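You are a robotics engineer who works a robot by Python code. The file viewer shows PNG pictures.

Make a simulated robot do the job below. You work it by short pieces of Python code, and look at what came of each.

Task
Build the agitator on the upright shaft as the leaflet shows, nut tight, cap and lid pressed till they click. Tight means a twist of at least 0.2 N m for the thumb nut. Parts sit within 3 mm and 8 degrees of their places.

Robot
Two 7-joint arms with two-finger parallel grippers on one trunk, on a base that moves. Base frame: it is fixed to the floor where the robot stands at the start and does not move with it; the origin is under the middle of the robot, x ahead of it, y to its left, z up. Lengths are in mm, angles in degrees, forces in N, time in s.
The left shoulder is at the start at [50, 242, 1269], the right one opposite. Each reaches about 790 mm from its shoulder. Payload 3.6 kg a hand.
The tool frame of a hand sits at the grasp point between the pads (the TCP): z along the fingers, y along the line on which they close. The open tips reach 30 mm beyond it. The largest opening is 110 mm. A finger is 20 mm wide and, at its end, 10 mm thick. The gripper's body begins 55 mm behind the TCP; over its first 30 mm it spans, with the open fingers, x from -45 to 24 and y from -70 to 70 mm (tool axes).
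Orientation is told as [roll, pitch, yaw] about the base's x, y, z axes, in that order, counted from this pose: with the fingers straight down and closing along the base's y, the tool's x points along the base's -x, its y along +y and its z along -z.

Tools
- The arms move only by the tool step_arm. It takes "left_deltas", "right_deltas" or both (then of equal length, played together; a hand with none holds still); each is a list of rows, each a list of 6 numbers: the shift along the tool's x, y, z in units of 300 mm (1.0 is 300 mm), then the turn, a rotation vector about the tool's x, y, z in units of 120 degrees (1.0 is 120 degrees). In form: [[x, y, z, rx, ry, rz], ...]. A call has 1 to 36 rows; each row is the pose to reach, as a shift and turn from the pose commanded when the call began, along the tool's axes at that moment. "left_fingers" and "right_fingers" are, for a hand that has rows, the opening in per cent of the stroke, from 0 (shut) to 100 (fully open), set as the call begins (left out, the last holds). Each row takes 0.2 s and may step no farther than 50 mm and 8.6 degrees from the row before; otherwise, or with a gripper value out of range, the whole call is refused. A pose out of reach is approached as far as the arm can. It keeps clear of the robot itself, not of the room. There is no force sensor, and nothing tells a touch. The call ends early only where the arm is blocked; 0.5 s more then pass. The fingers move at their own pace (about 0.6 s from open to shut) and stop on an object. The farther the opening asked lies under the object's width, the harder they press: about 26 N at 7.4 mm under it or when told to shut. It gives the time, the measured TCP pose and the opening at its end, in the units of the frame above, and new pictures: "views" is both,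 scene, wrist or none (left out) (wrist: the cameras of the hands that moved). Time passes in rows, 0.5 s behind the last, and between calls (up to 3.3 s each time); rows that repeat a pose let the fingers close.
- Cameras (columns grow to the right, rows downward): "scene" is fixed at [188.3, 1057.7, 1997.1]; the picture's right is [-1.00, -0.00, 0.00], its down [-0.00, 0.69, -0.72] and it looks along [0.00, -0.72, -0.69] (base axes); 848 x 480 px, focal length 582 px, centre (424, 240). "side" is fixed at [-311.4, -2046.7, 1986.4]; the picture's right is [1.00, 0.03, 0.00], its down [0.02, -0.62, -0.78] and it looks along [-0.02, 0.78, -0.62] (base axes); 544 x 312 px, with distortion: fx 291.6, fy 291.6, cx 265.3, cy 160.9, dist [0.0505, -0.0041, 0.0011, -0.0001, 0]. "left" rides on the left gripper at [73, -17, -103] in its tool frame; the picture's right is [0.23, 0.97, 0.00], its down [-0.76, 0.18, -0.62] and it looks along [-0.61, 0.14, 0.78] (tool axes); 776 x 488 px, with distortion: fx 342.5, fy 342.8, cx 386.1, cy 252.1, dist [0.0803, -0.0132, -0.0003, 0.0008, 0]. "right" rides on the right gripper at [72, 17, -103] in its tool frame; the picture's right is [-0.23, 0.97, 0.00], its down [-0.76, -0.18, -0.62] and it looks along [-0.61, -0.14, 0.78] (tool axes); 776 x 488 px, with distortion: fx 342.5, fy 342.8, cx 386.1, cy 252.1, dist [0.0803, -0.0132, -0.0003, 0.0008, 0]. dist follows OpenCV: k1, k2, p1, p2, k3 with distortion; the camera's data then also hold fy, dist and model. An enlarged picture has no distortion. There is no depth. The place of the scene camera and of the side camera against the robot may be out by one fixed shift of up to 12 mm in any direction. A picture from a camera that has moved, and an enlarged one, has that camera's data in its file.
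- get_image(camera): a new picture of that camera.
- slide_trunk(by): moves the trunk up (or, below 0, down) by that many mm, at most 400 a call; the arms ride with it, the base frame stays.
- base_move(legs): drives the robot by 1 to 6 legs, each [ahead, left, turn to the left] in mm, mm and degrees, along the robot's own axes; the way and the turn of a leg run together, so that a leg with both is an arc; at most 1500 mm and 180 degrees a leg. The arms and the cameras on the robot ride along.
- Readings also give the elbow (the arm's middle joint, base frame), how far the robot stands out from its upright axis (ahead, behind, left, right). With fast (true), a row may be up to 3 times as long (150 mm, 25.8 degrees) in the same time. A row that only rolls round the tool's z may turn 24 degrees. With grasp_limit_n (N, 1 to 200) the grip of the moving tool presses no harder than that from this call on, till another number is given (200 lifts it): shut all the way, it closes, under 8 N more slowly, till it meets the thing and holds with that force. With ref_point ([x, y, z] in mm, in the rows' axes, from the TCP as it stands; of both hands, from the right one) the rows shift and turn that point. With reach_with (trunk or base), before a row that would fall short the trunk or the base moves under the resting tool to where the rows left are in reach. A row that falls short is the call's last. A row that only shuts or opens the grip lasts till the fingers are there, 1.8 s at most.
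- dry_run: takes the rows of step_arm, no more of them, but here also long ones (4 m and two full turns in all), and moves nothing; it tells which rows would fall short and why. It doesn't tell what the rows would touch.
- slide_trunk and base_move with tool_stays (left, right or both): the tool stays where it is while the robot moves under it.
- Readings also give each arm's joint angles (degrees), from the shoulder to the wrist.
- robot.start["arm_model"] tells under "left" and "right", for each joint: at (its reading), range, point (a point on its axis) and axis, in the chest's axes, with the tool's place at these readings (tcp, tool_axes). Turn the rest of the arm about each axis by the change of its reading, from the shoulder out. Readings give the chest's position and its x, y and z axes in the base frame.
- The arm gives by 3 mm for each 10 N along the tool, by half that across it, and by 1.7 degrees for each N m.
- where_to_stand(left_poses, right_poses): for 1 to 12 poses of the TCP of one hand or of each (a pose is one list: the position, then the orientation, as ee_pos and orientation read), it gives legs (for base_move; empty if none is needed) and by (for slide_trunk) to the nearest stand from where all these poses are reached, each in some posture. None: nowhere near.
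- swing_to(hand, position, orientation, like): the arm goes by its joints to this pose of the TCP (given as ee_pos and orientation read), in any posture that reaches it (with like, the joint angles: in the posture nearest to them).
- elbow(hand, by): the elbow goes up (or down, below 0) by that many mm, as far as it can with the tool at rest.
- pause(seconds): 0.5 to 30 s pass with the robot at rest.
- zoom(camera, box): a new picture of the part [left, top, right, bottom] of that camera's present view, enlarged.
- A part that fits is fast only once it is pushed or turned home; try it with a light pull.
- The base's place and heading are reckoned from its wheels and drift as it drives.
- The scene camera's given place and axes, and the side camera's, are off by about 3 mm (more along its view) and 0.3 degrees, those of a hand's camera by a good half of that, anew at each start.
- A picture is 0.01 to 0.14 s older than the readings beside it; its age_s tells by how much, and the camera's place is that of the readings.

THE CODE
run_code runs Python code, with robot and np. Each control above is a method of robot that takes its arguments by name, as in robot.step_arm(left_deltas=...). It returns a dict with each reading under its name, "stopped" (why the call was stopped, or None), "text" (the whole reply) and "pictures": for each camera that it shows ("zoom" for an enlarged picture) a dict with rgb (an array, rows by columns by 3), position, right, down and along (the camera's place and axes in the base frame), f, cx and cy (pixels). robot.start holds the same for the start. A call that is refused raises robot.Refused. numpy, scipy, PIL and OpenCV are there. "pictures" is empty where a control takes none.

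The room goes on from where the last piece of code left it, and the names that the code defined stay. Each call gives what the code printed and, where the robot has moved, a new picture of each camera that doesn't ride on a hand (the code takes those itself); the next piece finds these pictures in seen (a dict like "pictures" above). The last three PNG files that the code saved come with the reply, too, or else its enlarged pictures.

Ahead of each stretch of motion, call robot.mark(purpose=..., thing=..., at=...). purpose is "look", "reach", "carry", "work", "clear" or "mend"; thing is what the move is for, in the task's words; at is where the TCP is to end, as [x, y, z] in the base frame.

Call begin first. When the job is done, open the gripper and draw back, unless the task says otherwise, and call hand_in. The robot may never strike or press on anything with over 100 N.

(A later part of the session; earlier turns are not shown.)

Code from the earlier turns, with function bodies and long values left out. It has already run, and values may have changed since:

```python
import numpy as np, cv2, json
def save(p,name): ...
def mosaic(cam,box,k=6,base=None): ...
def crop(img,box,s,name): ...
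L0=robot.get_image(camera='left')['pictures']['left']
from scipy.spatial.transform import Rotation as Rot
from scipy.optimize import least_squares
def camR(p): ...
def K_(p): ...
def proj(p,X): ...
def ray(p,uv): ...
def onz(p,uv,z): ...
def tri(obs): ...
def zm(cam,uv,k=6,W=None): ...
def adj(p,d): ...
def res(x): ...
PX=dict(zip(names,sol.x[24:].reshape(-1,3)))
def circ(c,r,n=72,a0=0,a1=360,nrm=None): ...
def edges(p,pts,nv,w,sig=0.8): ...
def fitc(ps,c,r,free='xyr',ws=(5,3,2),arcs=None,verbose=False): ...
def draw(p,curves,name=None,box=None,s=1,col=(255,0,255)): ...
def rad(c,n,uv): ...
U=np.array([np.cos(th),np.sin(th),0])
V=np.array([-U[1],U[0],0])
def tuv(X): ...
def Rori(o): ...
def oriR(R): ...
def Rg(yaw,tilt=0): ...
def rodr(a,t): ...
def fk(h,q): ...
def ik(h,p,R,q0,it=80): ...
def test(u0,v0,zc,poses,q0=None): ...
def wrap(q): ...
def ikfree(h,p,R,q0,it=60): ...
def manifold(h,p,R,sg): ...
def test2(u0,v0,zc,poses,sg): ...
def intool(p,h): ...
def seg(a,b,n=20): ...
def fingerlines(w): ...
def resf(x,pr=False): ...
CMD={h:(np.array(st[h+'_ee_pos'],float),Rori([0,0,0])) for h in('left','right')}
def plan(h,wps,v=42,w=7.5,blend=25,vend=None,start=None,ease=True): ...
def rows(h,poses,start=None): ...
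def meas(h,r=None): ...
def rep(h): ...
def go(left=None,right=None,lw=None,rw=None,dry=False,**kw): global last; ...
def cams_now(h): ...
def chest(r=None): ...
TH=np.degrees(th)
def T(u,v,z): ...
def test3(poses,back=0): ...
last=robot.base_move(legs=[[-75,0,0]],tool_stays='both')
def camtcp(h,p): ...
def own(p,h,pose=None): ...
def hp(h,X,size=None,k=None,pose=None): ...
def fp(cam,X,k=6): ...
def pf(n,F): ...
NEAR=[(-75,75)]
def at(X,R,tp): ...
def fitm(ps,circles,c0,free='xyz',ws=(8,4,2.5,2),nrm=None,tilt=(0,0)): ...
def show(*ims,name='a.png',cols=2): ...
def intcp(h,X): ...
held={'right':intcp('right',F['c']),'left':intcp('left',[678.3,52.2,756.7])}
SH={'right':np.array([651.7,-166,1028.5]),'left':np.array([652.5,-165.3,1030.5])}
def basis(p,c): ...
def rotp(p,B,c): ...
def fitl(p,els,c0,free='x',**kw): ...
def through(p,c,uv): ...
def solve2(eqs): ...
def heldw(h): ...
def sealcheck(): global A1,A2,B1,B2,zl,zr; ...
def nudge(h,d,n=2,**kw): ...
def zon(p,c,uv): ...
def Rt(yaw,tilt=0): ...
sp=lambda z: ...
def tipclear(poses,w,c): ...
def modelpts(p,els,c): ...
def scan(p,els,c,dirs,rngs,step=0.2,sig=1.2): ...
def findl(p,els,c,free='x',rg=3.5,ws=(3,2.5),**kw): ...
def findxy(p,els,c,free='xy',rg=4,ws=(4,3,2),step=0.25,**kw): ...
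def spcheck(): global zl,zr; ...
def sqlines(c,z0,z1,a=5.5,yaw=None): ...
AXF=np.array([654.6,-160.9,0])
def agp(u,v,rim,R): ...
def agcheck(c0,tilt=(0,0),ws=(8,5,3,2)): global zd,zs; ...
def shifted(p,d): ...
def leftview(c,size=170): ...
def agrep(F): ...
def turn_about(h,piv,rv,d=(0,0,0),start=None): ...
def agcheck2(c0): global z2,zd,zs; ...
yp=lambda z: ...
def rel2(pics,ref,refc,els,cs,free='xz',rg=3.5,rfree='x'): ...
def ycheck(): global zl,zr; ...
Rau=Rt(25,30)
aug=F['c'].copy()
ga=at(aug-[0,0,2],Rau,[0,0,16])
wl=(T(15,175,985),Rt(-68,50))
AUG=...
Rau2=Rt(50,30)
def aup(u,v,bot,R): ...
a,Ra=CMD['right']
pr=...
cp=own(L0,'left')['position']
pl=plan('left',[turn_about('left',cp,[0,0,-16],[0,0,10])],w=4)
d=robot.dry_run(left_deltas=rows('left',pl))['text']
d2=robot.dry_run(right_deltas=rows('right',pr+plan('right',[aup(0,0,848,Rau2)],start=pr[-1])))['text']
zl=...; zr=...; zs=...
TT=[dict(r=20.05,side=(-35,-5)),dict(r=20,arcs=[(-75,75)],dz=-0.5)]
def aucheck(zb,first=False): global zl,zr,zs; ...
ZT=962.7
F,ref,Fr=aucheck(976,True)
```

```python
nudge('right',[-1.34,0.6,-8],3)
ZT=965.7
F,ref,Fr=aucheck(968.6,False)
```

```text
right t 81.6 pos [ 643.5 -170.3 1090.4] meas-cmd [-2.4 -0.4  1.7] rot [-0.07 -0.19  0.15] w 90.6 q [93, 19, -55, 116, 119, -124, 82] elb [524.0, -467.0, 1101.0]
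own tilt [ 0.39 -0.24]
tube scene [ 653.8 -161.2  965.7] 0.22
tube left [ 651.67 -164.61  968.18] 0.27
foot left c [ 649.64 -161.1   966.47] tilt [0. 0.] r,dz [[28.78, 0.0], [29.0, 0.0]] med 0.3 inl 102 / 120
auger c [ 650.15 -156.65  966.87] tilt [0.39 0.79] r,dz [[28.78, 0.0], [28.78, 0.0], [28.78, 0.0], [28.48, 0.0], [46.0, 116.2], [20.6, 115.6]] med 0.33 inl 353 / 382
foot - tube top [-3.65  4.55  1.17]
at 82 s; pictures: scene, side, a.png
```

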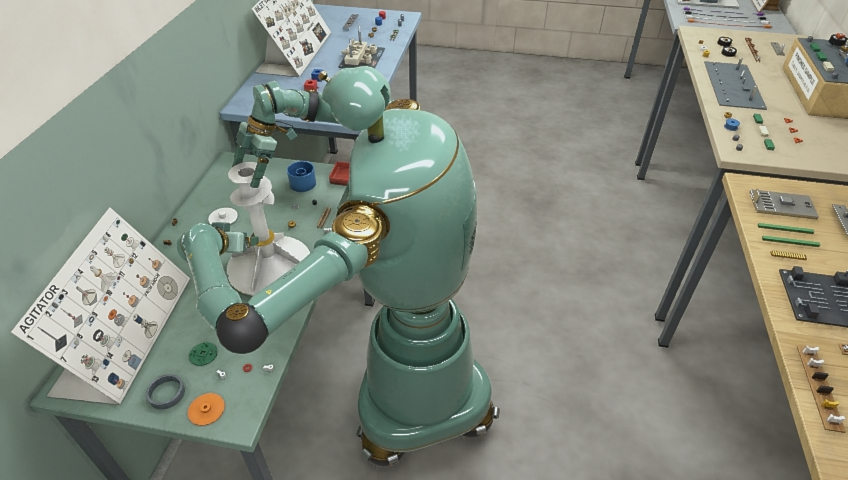

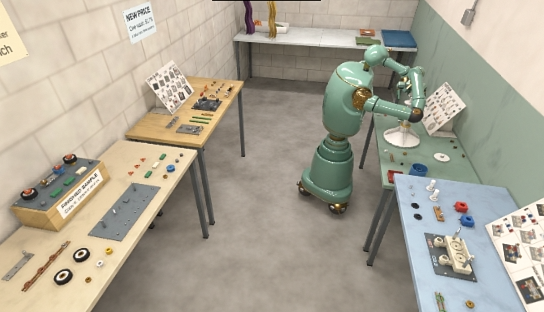

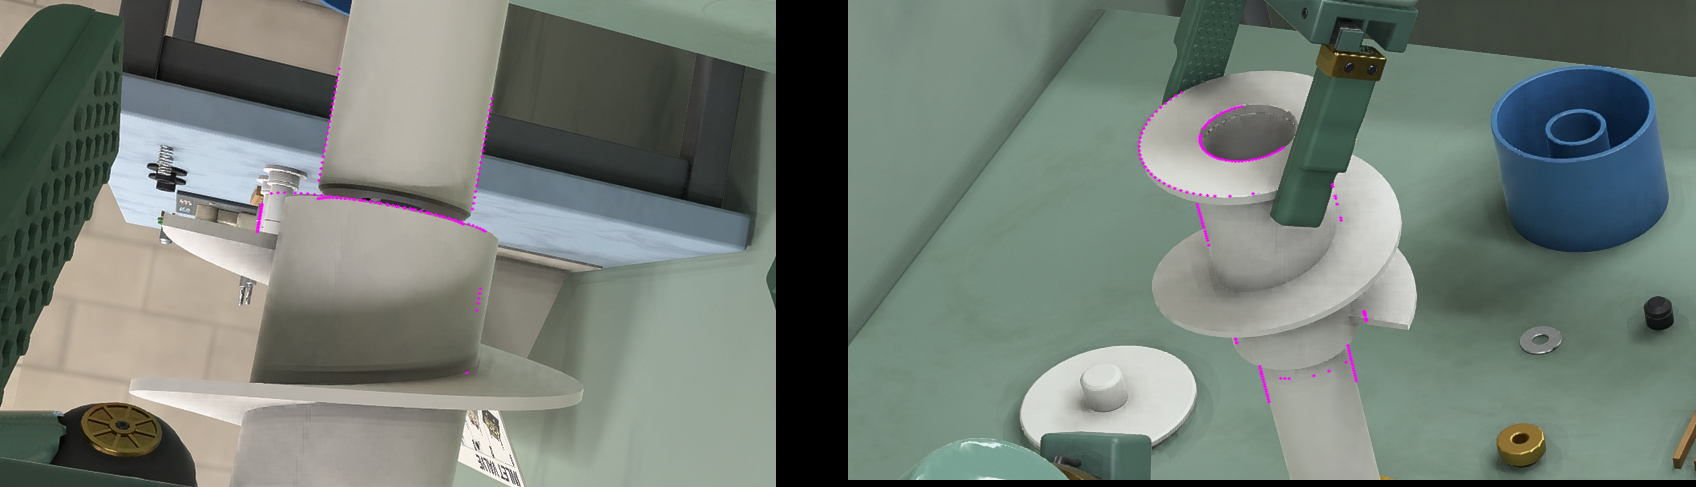

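```python
ref=np.array([653.81,-161.2,965.72]); zl2=shifted(zl,ref-[651.29,-164.6,966.3])
rb=28.89
els=[dict(r=rb,side=(2,9),pics=[1]),dict(r=rb,side=(2,22),only=(-1,),pics=[0]),dict(r=rb,side=(14,36),only=(1,),pics=[0]),dict(r=rb,side=(60,85),pics=[1]),dict(r=rb-0.3,arcs=[(-70,70)]),dict(r=46,dz=111.17,arcs=[(-150,0)],pics=[1]),dict(r=20.6,dz=111.0,arcs=[(-180,40)],pics=[1])]
F=fitm([zl2,zs],els,[653.8,-161.2,968.5],'xyzb',ws=(5,3,2),tilt=(0.38,0)); pf('auger',F); print(F['c']-ref)
A=fitl(zl2,TT[:1],ref,'x',ws=(3,2)); print(A['d'])
show(draw(zl2,F['cur'][0]+A['curves']),draw(zs,F['cur'][1]))
```

```text
auger c [ 653.45 -160.93  968.25] tilt [ 0.38 -0.08] r,dz [[28.89, 0.0], [28.89, 0.0], [28.89, 0.0], [28.89, 0.0], [28.59, 0.0], [46.0, 111.17], [20.6, 111.0]] med 0.27 inl 369 / 411
[-0.36  0.27  2.53]
[0.39 0.   0.  ]
at 82 s; pictures: a.png
```

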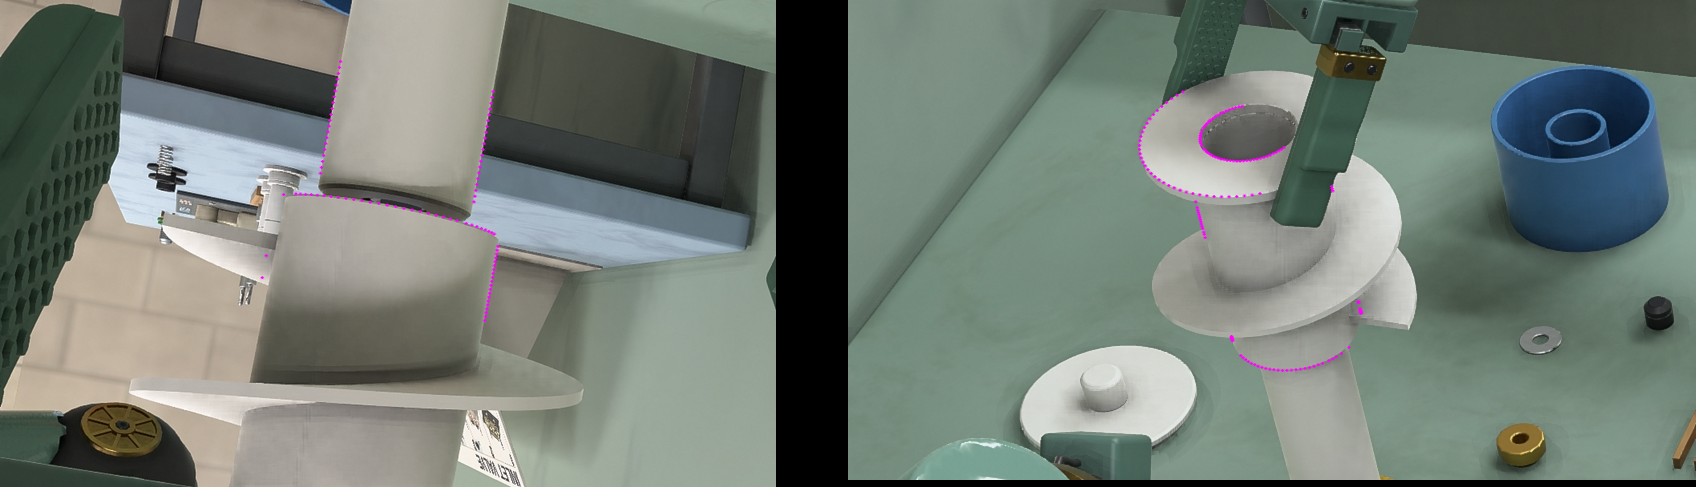

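```python
p0=CMD['right'][0]+[0.3,-0.15,0]
robot.mark(purpose='carry',thing='auger down the tube',at=(p0-[0,0,118]).tolist())
go(right=[(p0-[0,0,z],Rau2) for z in (1,3,5,8,12)])
zs=fp('scene',AXF+[0,0,1020],6); zr=hp('right',heldw('right')-[0,0,5],100); zl=hp('left',[*SH['left'][:2],975],110)
Fr=findxy(zr,AUG,heldw('right'),'xyzab',rg=3,ws=(6,4,3,2)); pf('own',Fr); print(intcp('right',Fr['c']))
F=fitm([zl2,zs],els[5:],[653.8,-161.2,956.3],'xz',ws=(8,5,3,2),tilt=(0.38,0)); pf('auger',F)
show(zl['rgb'],draw(zs,F['cur'][1]))
```

```text
right t 83.1 pos [ 644.9 -170.4 1079. ] meas-cmd [-1.3 -0.4  2.3] rot [ 0.06 -0.21  0.1 ] w 90.6 q [91, 19, -55, 117, 117, -124, 81] elb [522.0, -469.0, 1085.0]
own c [ 652.08 -165.16 1065.06] tilt [ 0.4  -0.22] r,dz [[46.0, 0.0], [20.6, 0.0], [46.0, -4.0]] med 0.29 inl 320 / 334
[-0.79  0.03 13.91]
auger c [ 654.09 -161.2   955.92] tilt [0.38 0.  ] r,dz [[46.0, 111.17], [20.6, 111.0]] med 0.25 inl 179 / 184
at 83 s; pictures: scene, side, a.png
```

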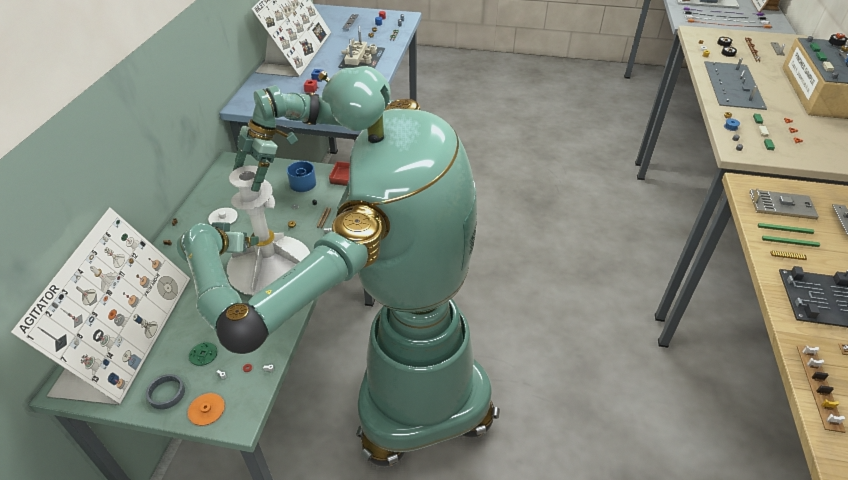

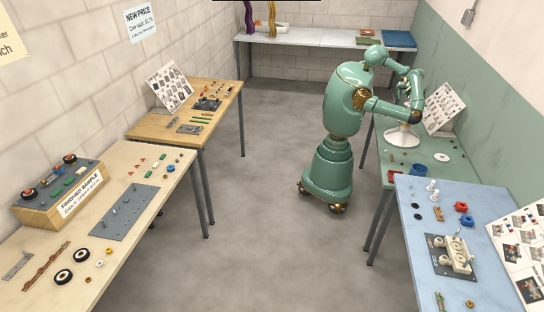

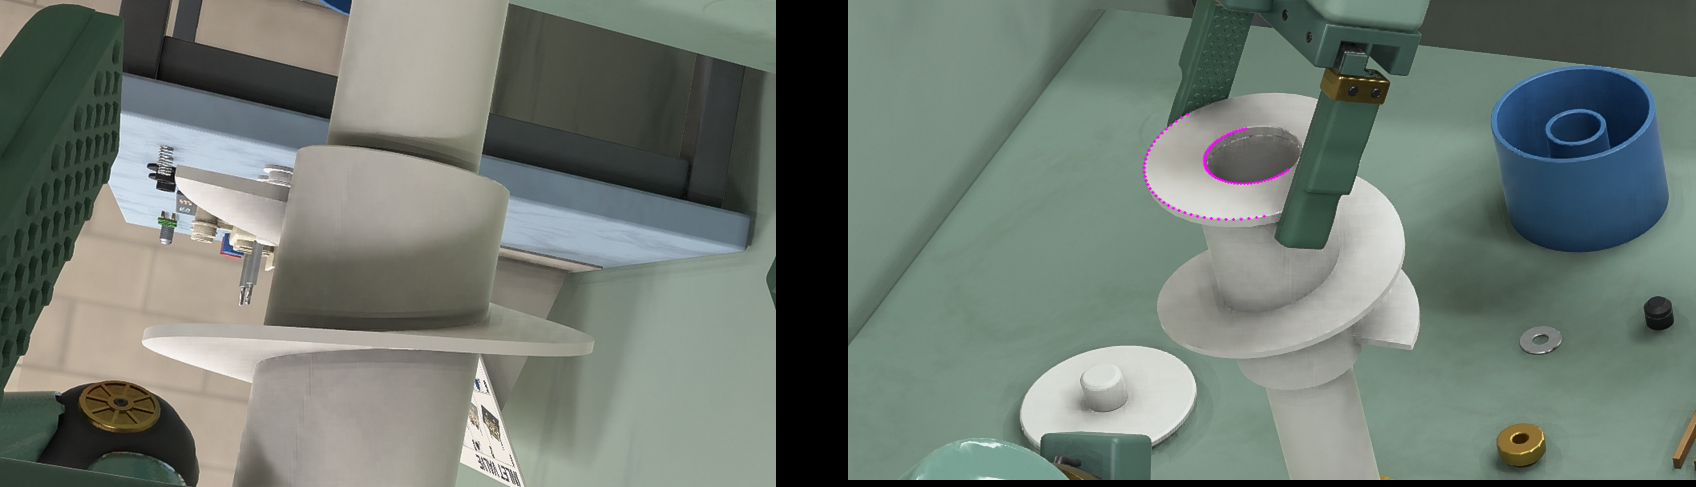

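```python
grn=np.array([768.97,154.56,722])+[0,-5,1.2]; Rgn=Rt(-35,0)
pre=at([*grn[:2],719.5+45],Rgn,[0,0,30])
pl=plan('left',[(pre[0]+[0,0,60],Rgn),pre],vend=8); pr=plan('right',[(CMD['right'][0]-[0,0,105],Rau2)],v=14,vend=3)
d=robot.dry_run(left_deltas=rows('left',pl))['text']; print(d,len(pl),len(pr))
if 'every row' in d:
    robot.mark(purpose='carry',thing='auger down the tube (left hand reaches for the green plate)',at=pr[-1][0].tolist())
    go(left=pl,right=pr)
    zs=fp('scene',AXF+[0,0,920],6); zr=hp('right',heldw('right')+[0,0,5],100); zl=hp('left',grn,70)
    Fr=findxy(zr,AUG,heldw('right'),'xyzab',rg=3,ws=(6,4,3,2)); pf('own',Fr); print(intcp('right',Fr['c']))
    show(zl['rgb'],zr['rgb'],zs['rgb'])
```

```text
every row is in reach 14 11
left t 86.2 pos [765.2 149.8 794. ] meas-cmd [-3.8  0.2 -0.5] rot [0.07 0.35 0.05] w 90.1 q [107, 52, -124, 93, 111, -71, 25] elb [586.0, 324.0, 1130.0]
right t 86.2 pos [ 644.6 -172.3  974.3] meas-cmd [-1.6 -2.3  2.6] rot [-0.07 -0.19  0.25] w 90.6 q [72, 20, -56, 122, 98, -120, 73] elb [490.0, -469.0, 994.0]
own c [ 652.09 -165.25  960.1 ] tilt [ 0.26 -0.22] r,dz [[46.0, 0.0], [20.6, 0.0], [46.0, -4.0]] med 0.32 inl 252 / 270
[-0.77 -0.04 13.84]
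at 86 s; pictures: scene, side, a.png
```

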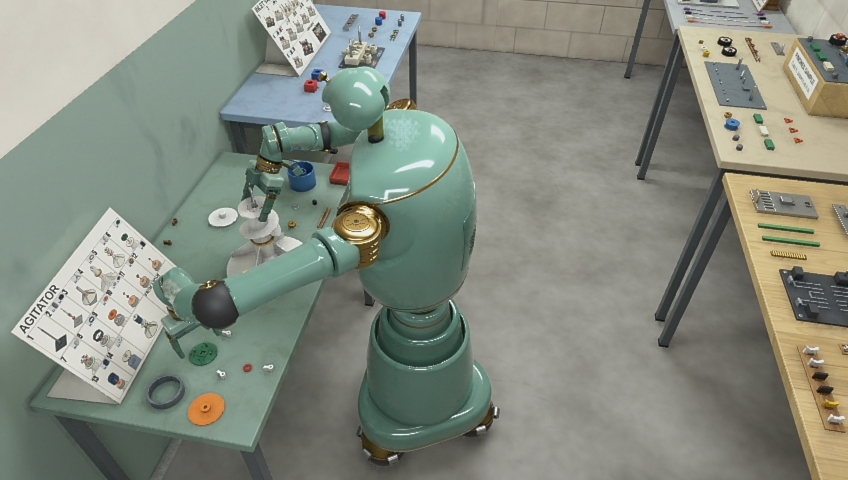

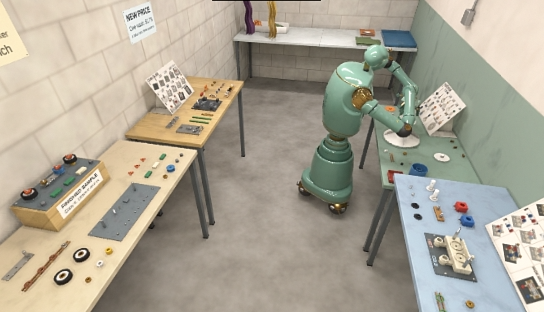

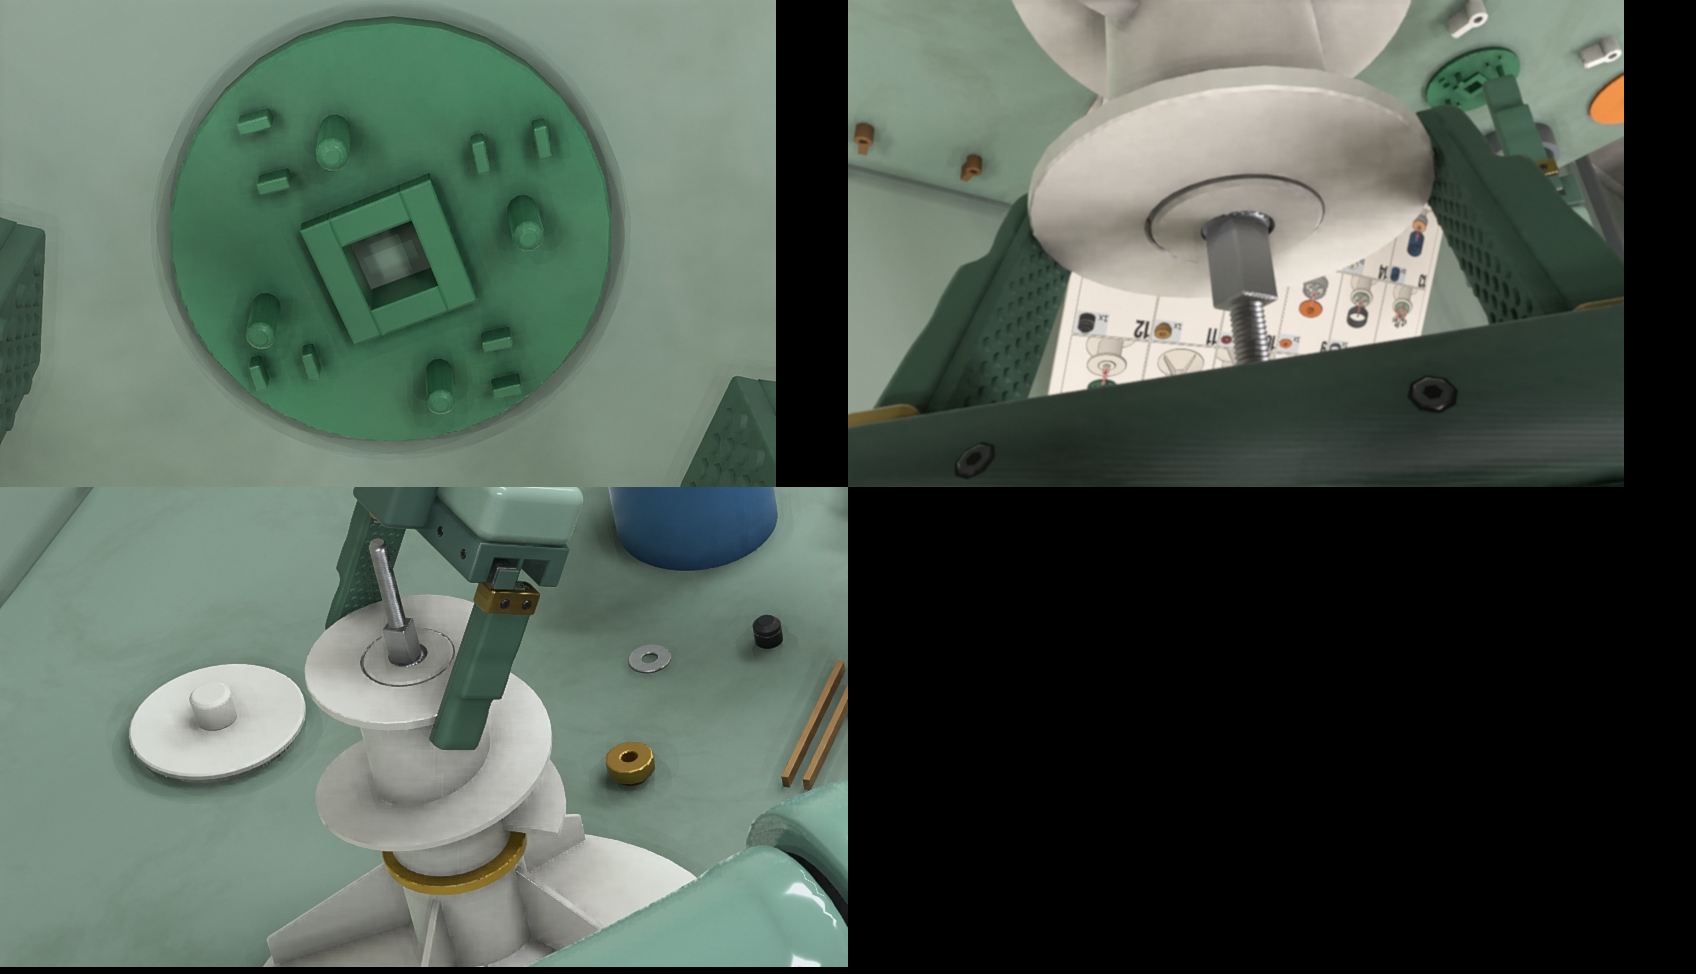

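```python
zg=zl
GR=[dict(r=37,arcs=[(100,260)]),dict(r=37,dz=-3,arcs=NEAR,fz=1),dict(r=37,arcs=NEAR)]
F=findxy(zg,GR,grn+[2,0,0],'xyz',rg=5,ws=(5,3,2)); pf('green',F); gc=F['c']
def sym4(uvs,h0):
    def f(x):
        r,a,h=x; P=[gc+[r*np.cos(np.radians(a+90*k)),r*np.sin(np.radians(a+90*k)),h] for k in range(4)]; q=proj(zg,P)
        return np.concatenate([q[np.linalg.norm(q-uv,axis=1).argmin()]-uv for uv in uvs])
    d=onz(zg,uvs[0],gc[2]+h0)-gc; s=least_squares(f,[np.hypot(*d[:2]),np.degrees(np.arctan2(d[1],d[0])),h0]); return s.x,np.abs(s.fun).max()
for nm,uvs,h in[('boss',[(301,232),(430,180),(475,299),(353,344)],3),('hole',[(343,247),(408,221),(440,286),(378,310)],3),('pin',[(332.5,154),(528,235),(440,400),(260.5,334)],10),('stop out',[(254,124),(543,142),(507,387),(259,377)],3),('stop in',[(273,184),(481,157),(497,341),(311,365)],3)]:
    x,e=sym4(uvs,h); print(nm,'r %.2f ang(table) %.1f h %.1f'%(x[0],(x[1]-TH)%90,x[2]),round(e,1))
zg2=hp('left',gc+[0,0,3],38); zp=hp('left',PX['p2']+[1,-5,0],30); 
show(draw(zg,F['curves']),zg2['rgb'],zp['rgb'])
```

```text
green c [772.31 147.5  722.37] tilt [0. 0.] r,dz [[37.0, 0.0], [37.0, -3.82], [37.0, 0.0]] med 0.53 inl 126 / 159
boss r 15.65 ang(table) 44.9 h 2.1 2.3
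hole r 8.45 ang(table) 47.7 h 2.4 6.7
pin r 22.93 ang(table) 89.9 h 9.5 2.2
stop out r 31.07 ang(table) 19.7 h 2.4 3.0
stop in r 23.02 ang(table) 30.8 h 2.4 2.5
at 86 s; pictures: a.png
```

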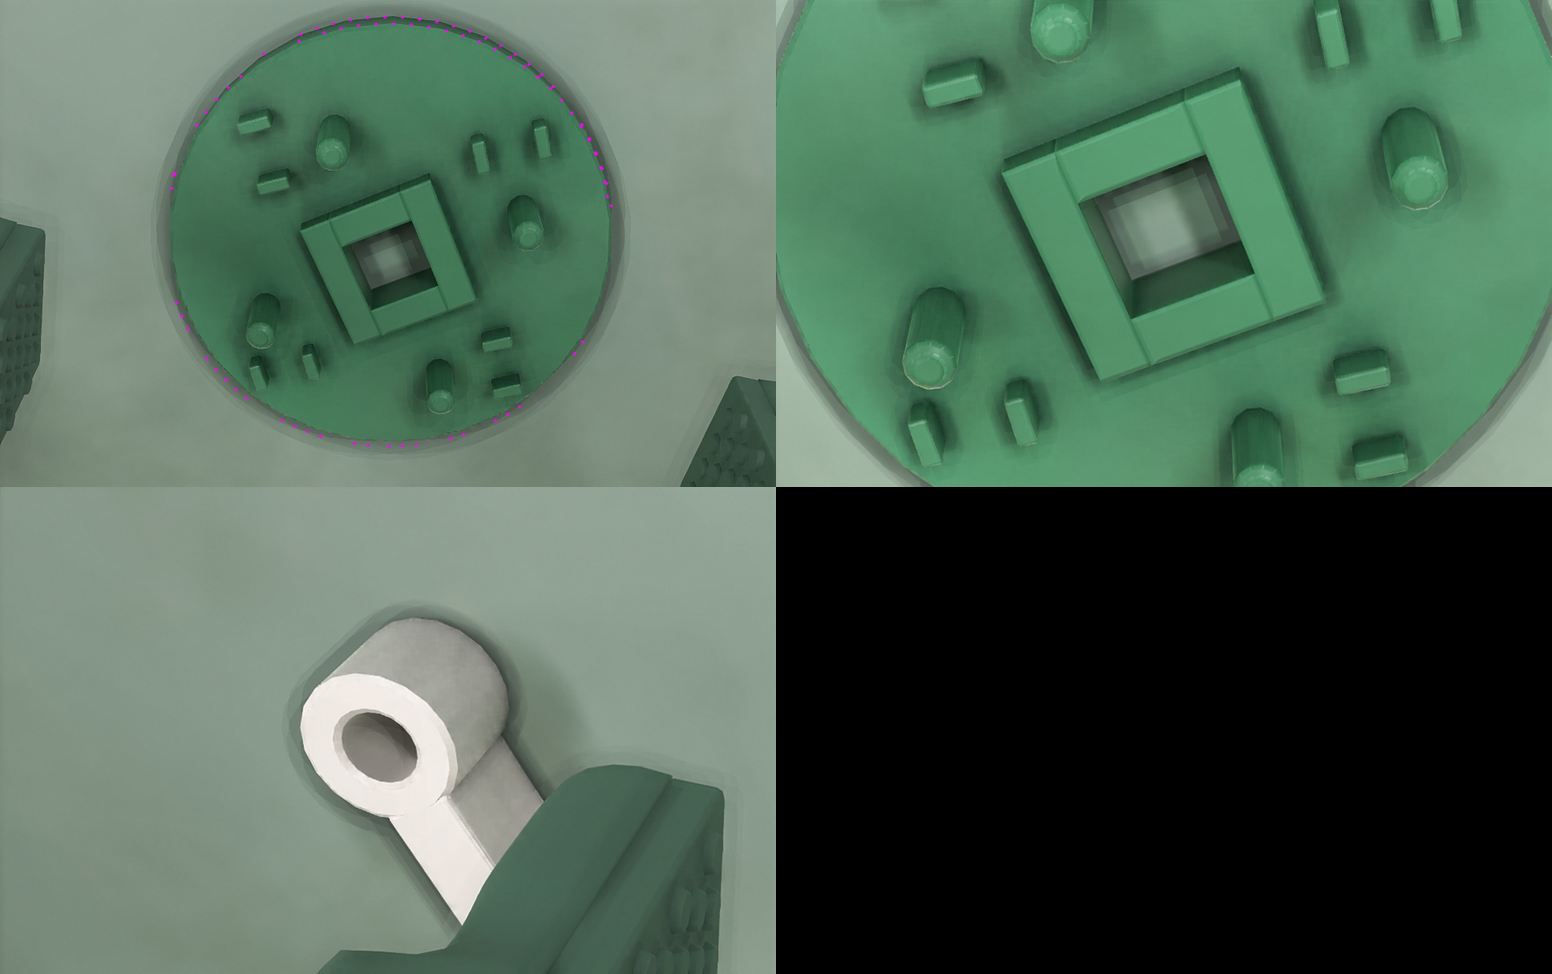

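```python
def fitpts(p,model,uvs,c0,yaw0,free=(0,1,2,3)):
    x0=np.r_[c0,yaw0].astype(float); free=list(free); model=np.array(model,float)
    def f(v):
        x=x0.copy(); x[free]=v; q=proj(p,model@Rot.from_euler('z',x[3],degrees=True).as_matrix().T+x[:3])
        return np.concatenate([q[np.linalg.norm(q-uv,axis=1).argmin()]-uv for uv in uvs])
    s=least_squares(f,x0[free]); x0[free]=s.x; return x0,np.abs(s.fun).max()
def r4(r,a,h): return [[r*np.cos(np.radians(a+90*k)),r*np.sin(np.radians(a+90*k)),h] for k in range(4)]
PLM=r4(15.65,45,2.1)+r4(23,0,9.5)+r4(31.07,19.7,2.4)+r4(23.02,30.8,2.4)
uvs=[(301,232),(430,180),(475,299),(353,344),(332.5,154),(528,235),(440,400),(260.5,334),(254,124),(543,142),(507,387),(259,377),(273,184),(481,157),(497,341),(311,365)]
x,e=fitpts(zg,PLM,uvs,gc,TH); print(x,x[3]-TH,e); gc=x[:3]
a=CMD['right'][0]-[0,0,1.5]
go(right=[(a,Rau2)])
wr=(T(25,-160,1022),Rt(55,40))
pr=[(a,Rau2)]+plan('right',[(a-Rau2[:,2]*85,Rau2),wr],blend=18)
print(tipclear(pr,110,SH['right']),[round(p[2]) for p,R in pr])
gg=at([*gc[:2],gc[2]-4+2.5],Rgn,[0,0,30]); pl=plan('left',[gg],v=14,vend=3)
d=robot.dry_run(right_deltas=rows('right',pr))['text']; print(d,len(pl),len(pr))
if 'every row' in d:
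    robot.mark(purpose='reach',thing='green plate (right hand lets go of the auger)',at=gg[0].tolist())
    go(left=pl,right=pr,rw=110)
    zg=hp('left',gc,72); zr=hp('right',[*SH['right'][:2],975],100)
    show(draw(zg,[np.array(PLM)@Rot.from_euler('z',x[3],degrees=True).as_matrix().T+gc,circ(gc,37)]),zr['rgb'])
```

```text
[772.52 147.71 722.24 -10.57] -0.026442112797086637 1.9068492041617446
right t 86.6 pos [ 645.1 -172.2  973.8] meas-cmd [-1.1 -2.2  3.6] rot [-0.07 -0.06  0.1 ] w 90.6 q [72, 20, -56, 121, 98, -120, 73] elb [490.0, -470.0, 993.0]
[54, 54, 55, 58, 48, 61, 76, 88, 96] [970, 984, 1010, 1041, 1037, 1030, 1026, 1024, 1022]
every row is in reach 6 9
left t 89.0 pos [770.4 148.  749.7] meas-cmd [-2.1  0.3 -1. ] rot [0.   0.28 0.05] w 90.1 q [100, 48, -124, 87, 108, -65, 22] elb [596.0, 311.0, 1106.0]
right t 89.0 pos [ 648.2 -323.4 1023.3] meas-cmd [-1.3 -0.6  1.3] rot [ 0.23  0.09 -0.06] w 109.9 q [59, 39, -26, 125, 111, -114, 42] elb [403.0, -561.0, 977.0]
at 89 s; pictures: scene, side, a.png
```

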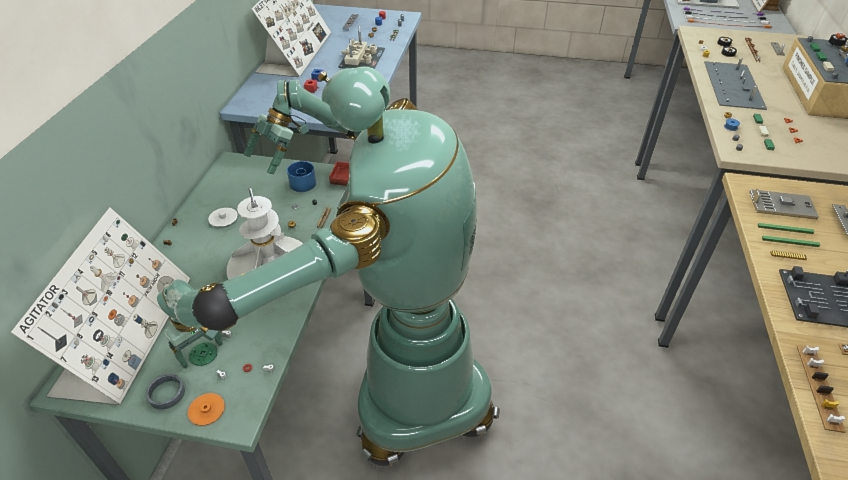

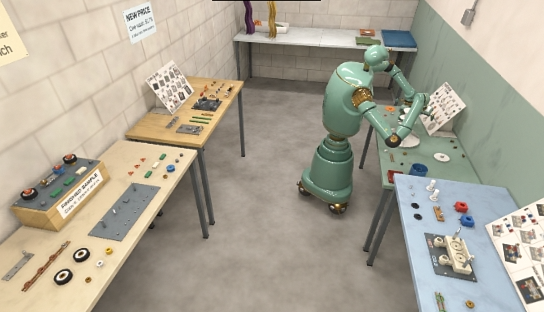

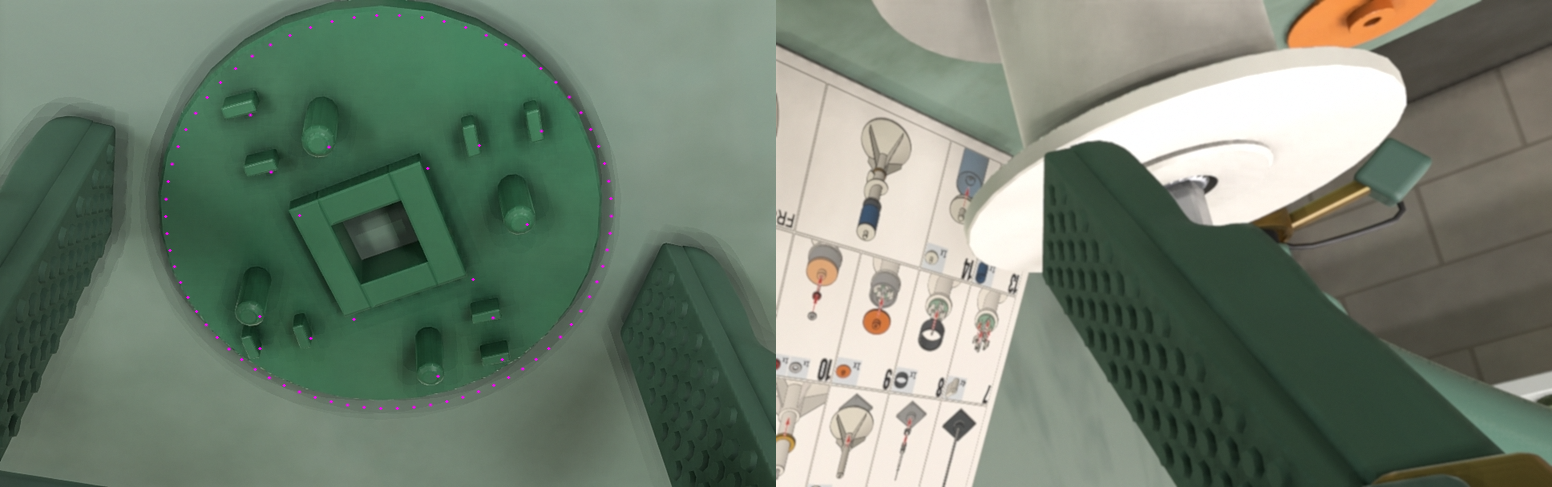

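```python
uvs=[(290,209),(419,160),(466,277),(343,314),(319.5,141),(519,219),(430,371),(248,311),(239,108),(534,124),(494,353),(250,348),(260,167),(472,138),(486,313),(302,334)]
x,e=fitpts(zg,PLM,uvs,gc,TH); print(x,x[3]-TH,e); gc=x[:3]
gg=at([*gc[:2],gc[2]-4+0.0],Rgn,[0,0,30]); print(gg[0]-CMD['left'][0])
if e<4 and np.linalg.norm(gg[0]-CMD['left'][0])<5:
    go(left=plan('left',[gg],v=2,ease=False))
    go(left=[gg],lw=0,grasp_limit_n=15)
    zg=hp('left',gc,72)
    show(draw(zg,[np.array(PLM)@Rot.from_euler('z',x[3],degrees=True).as_matrix().T+gc,circ(gc,37)],s=2))
```

```text
[770.58 147.3  723.08 -10.6 ] -0.05657363903588042 3.382861810788313
[-1.94 -0.41 -1.66]
left t 89.9 pos [770.3 146.7 750.9] meas-cmd [-0.3 -0.6  1.8] rot [0.07 0.07 0.05] w 90.0 q [100, 49, -124, 88, 108, -65, 22] elb [595.0, 311.0, 1108.0]
left t 91.4 pos [769.8 146.2 750.9] meas-cmd [-0.8 -1.1  1.8] rot [0.   0.   0.05] w 70.9 q [100, 49, -124, 88, 108, -65, 23] elb [595.0, 311.0, 1108.0]
at 91 s; pictures: scene, side, a.png
```

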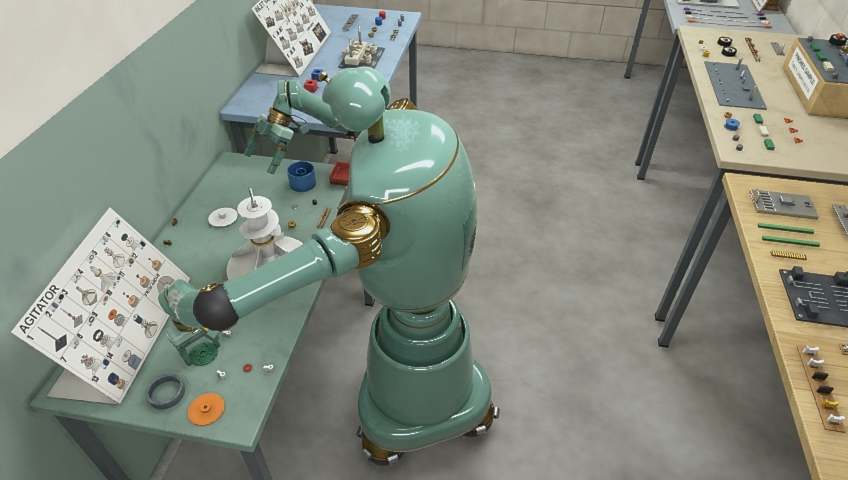

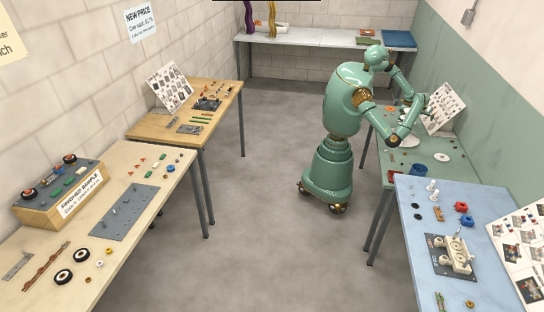

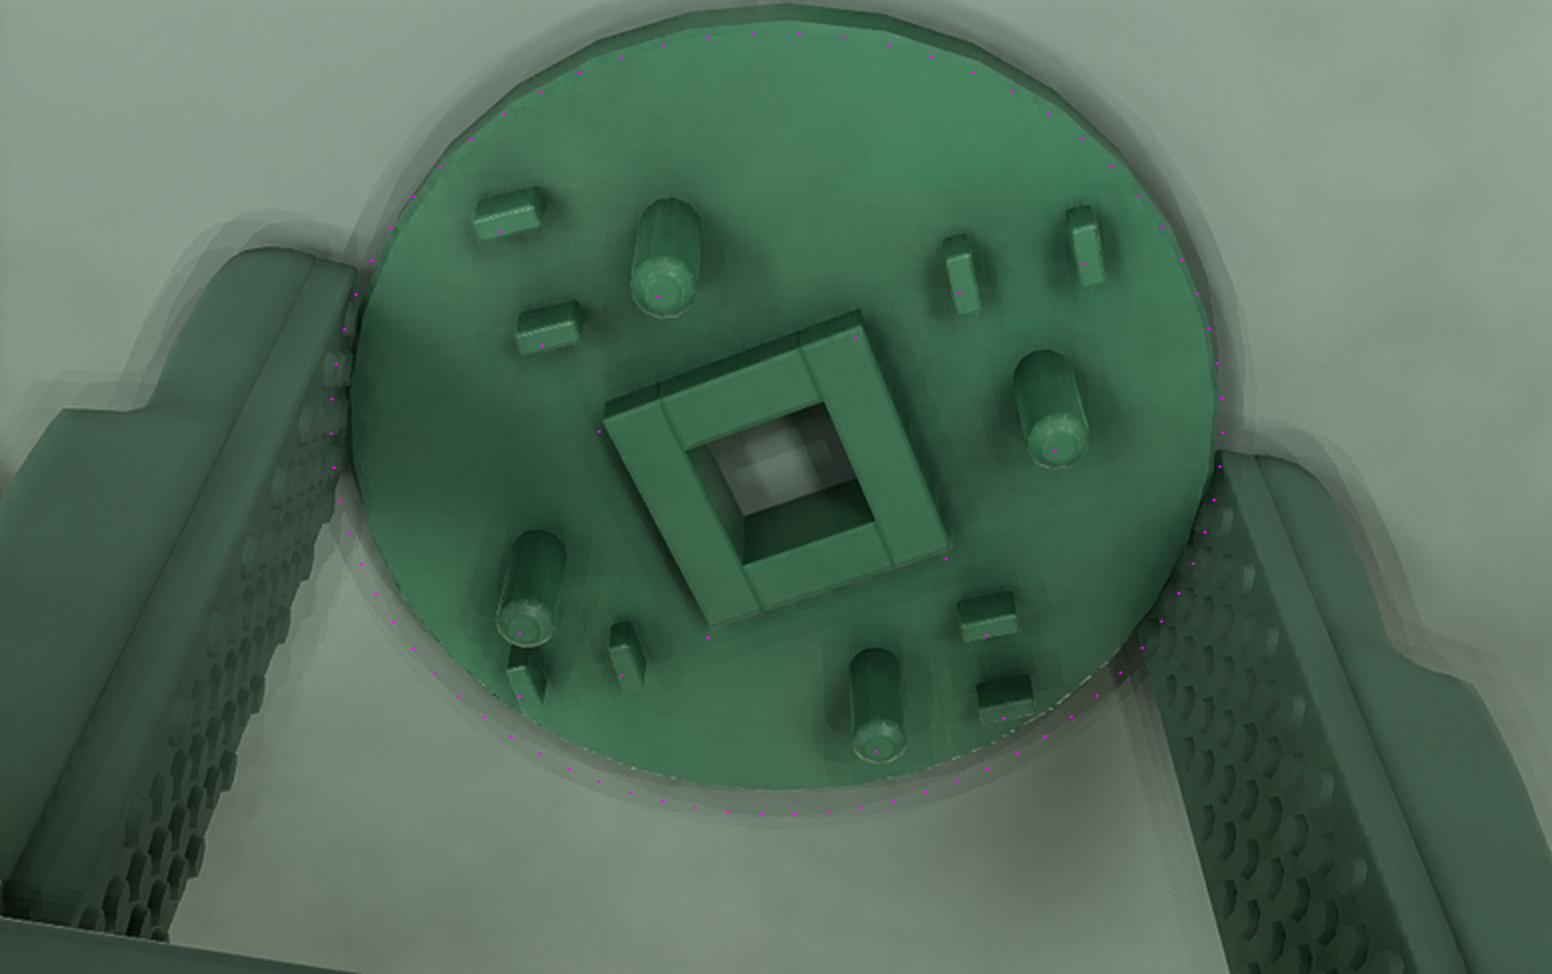

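```python
uvs=np.array([(604,419),(862,324),(949,545),(711,626),(662,285),(1057,439),(879,740),(524,624),(507,222),(1087,253),(1006,708),(526,684),(548,335),(963,283),(988,624),(627,664)])/2
x,e=fitpts(zg,PLM,uvs,gc,TH); print(x,x[3]-TH,e)
held['left']=intcp('left',x[:3]); print(held['left']); hy=x[3]-TH
SH['left'][:]=[653.3,-165.8,1029.5]
gp=lambda z,dv=0: at(SH['left']*[1,1,0]+V*dv+[0,0,z+4],Rgn,held['left'])
a=CMD['left'][0]
pl=plan('left',[(a+[0,0,90],Rgn),gp(1000,190),gp(1050,80),gp(1048),gp(1035)],blend=18,vend=4)
d=robot.dry_run(left_deltas=rows('left',pl+plan('left',[gp(964)],start=pl[-1])))['text']; print(d,len(pl))
for p,R in pl: print(tuv(p+R@[0,0,30]).round(0),end=' ')
if 'every row' in d:
    robot.mark(purpose='carry',thing='green plate to the square',at=pl[-1][0].tolist())
    go(left=pl,right=[CMD['right']],rw=20)
    zg=hp('left',heldw('left'),50); zr=hp('right',[*SH['right'][:2],1015],100)
    show(draw(zg,[np.array(PLM)@Rot.from_euler('z',TH+hy,degrees=True).as_matrix().T+heldw('left')]),zr['rgb'])
```

```text
[770.56 147.81 721.92 -10.59] -0.045086074080405325 1.418680217374316
[ 0.38  0.34 27.16]
every row is in reach 18
[ 58. 324. 735.] [ 58. 324. 766.] [ 57. 323. 806.] [ 49. 303. 838.] [ 40. 280. 869.] [ 30. 258. 900.] [ 21. 235. 931.] [ 12. 213. 962.] [  3. 190. 993.] [   0.  157. 1014.] [   0.  121. 1030.] [   0.   85. 1046.] [   0.   46. 1050.] [   0.   21. 1050.] [   0.    6. 1049.] [   0.   -3. 1045.] [   0.   -5. 1040.] [   0.   -5. 1036.] left t 95.3 pos [ 652.9 -167.4 1066.1] meas-cmd [-0.4 -1.1 -0.1] rot [0.   0.   0.05] w 70.9 q [139, 8, -112, 92, 155, -91, 63] elb [590.0, 111.0, 1306.0]
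right t 95.3 pos [ 647.8 -323.8 1023.4] meas-cmd [-1.7 -1.   1.4] rot [ 0.21 -0.21 -0.15] w 20.3 q [59, 40, -26, 125, 111, -114, 43] elb [404.0, -558.0, 974.0]
at 95 s; pictures: scene, side, a.png
```

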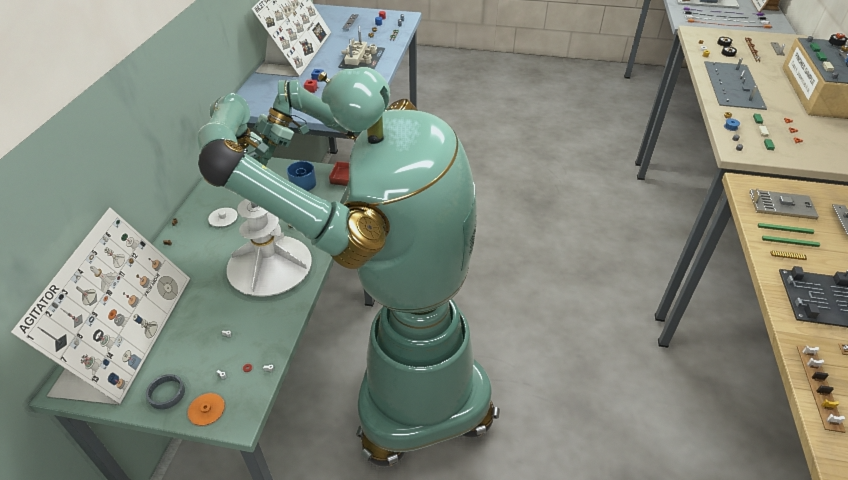

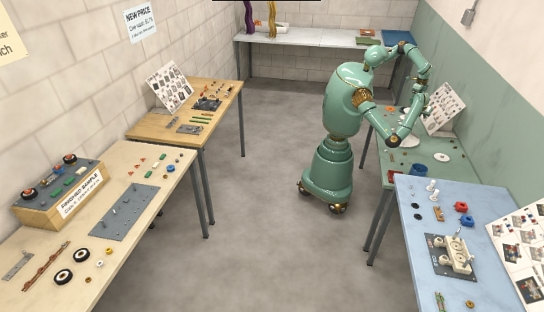

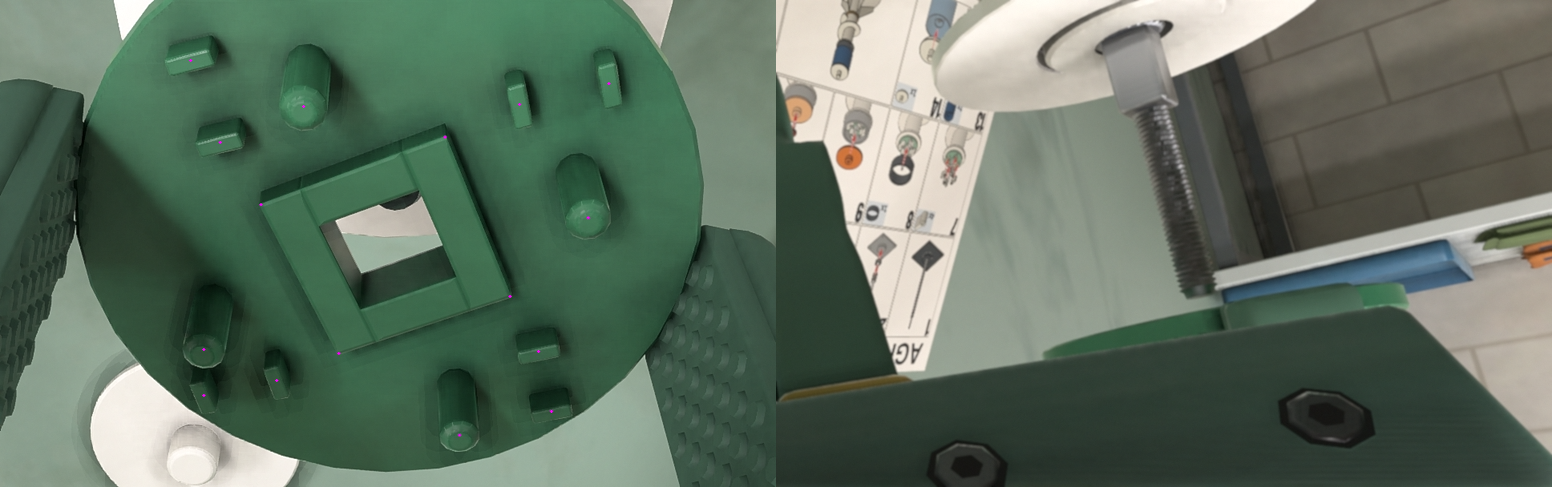

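```python
def azel(p,uv): d=ray(p,uv); return np.arctan2(d[1],d[0]),np.arctan2(d[2],np.hypot(d[0],d[1]))
def side_off(p,ends,refuv,X):
    """sideways offset (ref - part) in mm from the part's two silhouette ends"""
    a=np.mean([azel(p,e)[0] for e in ends]); b=np.mean([azel(p,e)[0] for e in refuv]); D=np.linalg.norm((np.asarray(X)-p['position'])[:2])
    return basis(p,X)[:,0],(b-a)*D,D*np.sin(abs(azel(p,ends[0])[0]-azel(p,ends[1])[0])/2),D
zr2=hp('right',[*SH['right'][:2],1028],50); zg2=hp('left',heldw('left'),24)
show(zg2['rgb'],zr2['rgb'])
X=[*SH['right'][:2],1030]
l,o,r_,D=side_off(zr,[(1044-776,353),(1409-776,292)],[(1178-776,280),(1214-776,273)],X); print(l,o,r_,D)
print('z tip',zr['position'][2]+D*np.tan(azel(zr,(1200-776,295))[1]),'plate bottom',[zr['position'][2]+np.sqrt(D*D-36**2)*np.tan(azel(zr,e)[1]) for e in [(1044-776,352),(1407-776,285)]])
```

```text
[-0.92  0.4   0.  ] -0.33589850947916594 35.80000158105212 252.1509929023848
z tip 1027.6783312039356 plate bottom [np.float64(1034.1072441003666), np.float64(1034.8192150601667)]
at 95 s; pictures: a.png
```

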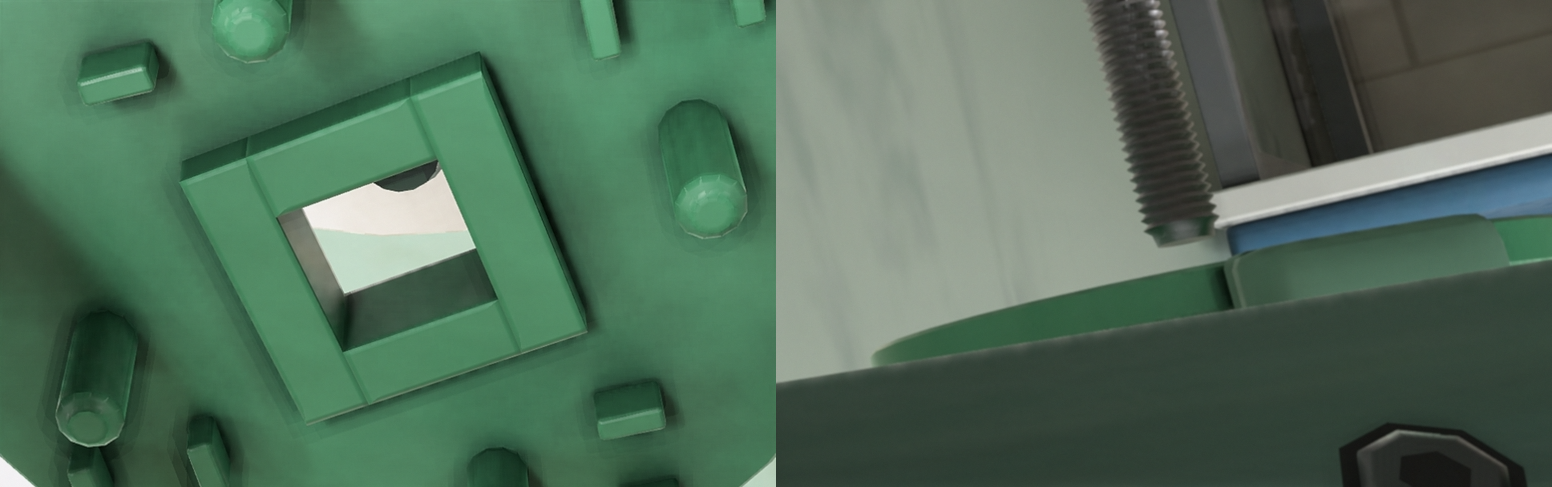

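```python
hw=heldw('left'); zt=hw[2]-3-6.7
P=np.array([onz(zg2,uv,zt) for uv in[(372,182),(385,190),(404,192),(422,186),(436,175),(443,166)]])
s=least_squares(lambda c:np.linalg.norm(P[:,:2]-c,axis=1)-3.1,hw[:2]); print('tip',s.x,s.fun,'plate',hw,'diff',s.x-hw[:2])
l2=basis(zg2,hw)[:,0]; dxy=solve2([(l,o),(l2,(s.x-hw[:2])@l2[:2])]); print(dxy)
if np.linalg.norm(dxy)<3:
    p0=CMD['left'][0]+[*dxy,0]
    robot.mark(purpose='carry',thing='green plate onto the square',at=(p0-[0,0,70]).tolist())
    go(left=[(p0-[0,0,z],Rgn) for z in (3,9,18,29,39,46,50)])
    zg2=hp('left',heldw('left'),24); zr=hp('right',heldw('left')-[0,0,8],62)
    show(zg2['rgb'],zr['rgb'])
```

```text
tip [ 652.33 -163.96] [ 0.05  0.06 -0.02 -0.11 -0.03  0.15] plate [ 653.3 -165.8 1039. ] diff [-0.97  1.84]
[0.71 0.78]
left t 97.1 pos [ 653.2 -166.  1015.1] meas-cmd [-0.8 -0.5 -1.1] rot [0.07 0.07 0.05] w 70.9 q [134, 8, -114, 95, 147, -84, 64] elb [604.0, 111.0, 1284.0]
at 97 s; pictures: scene, side, a.png
```

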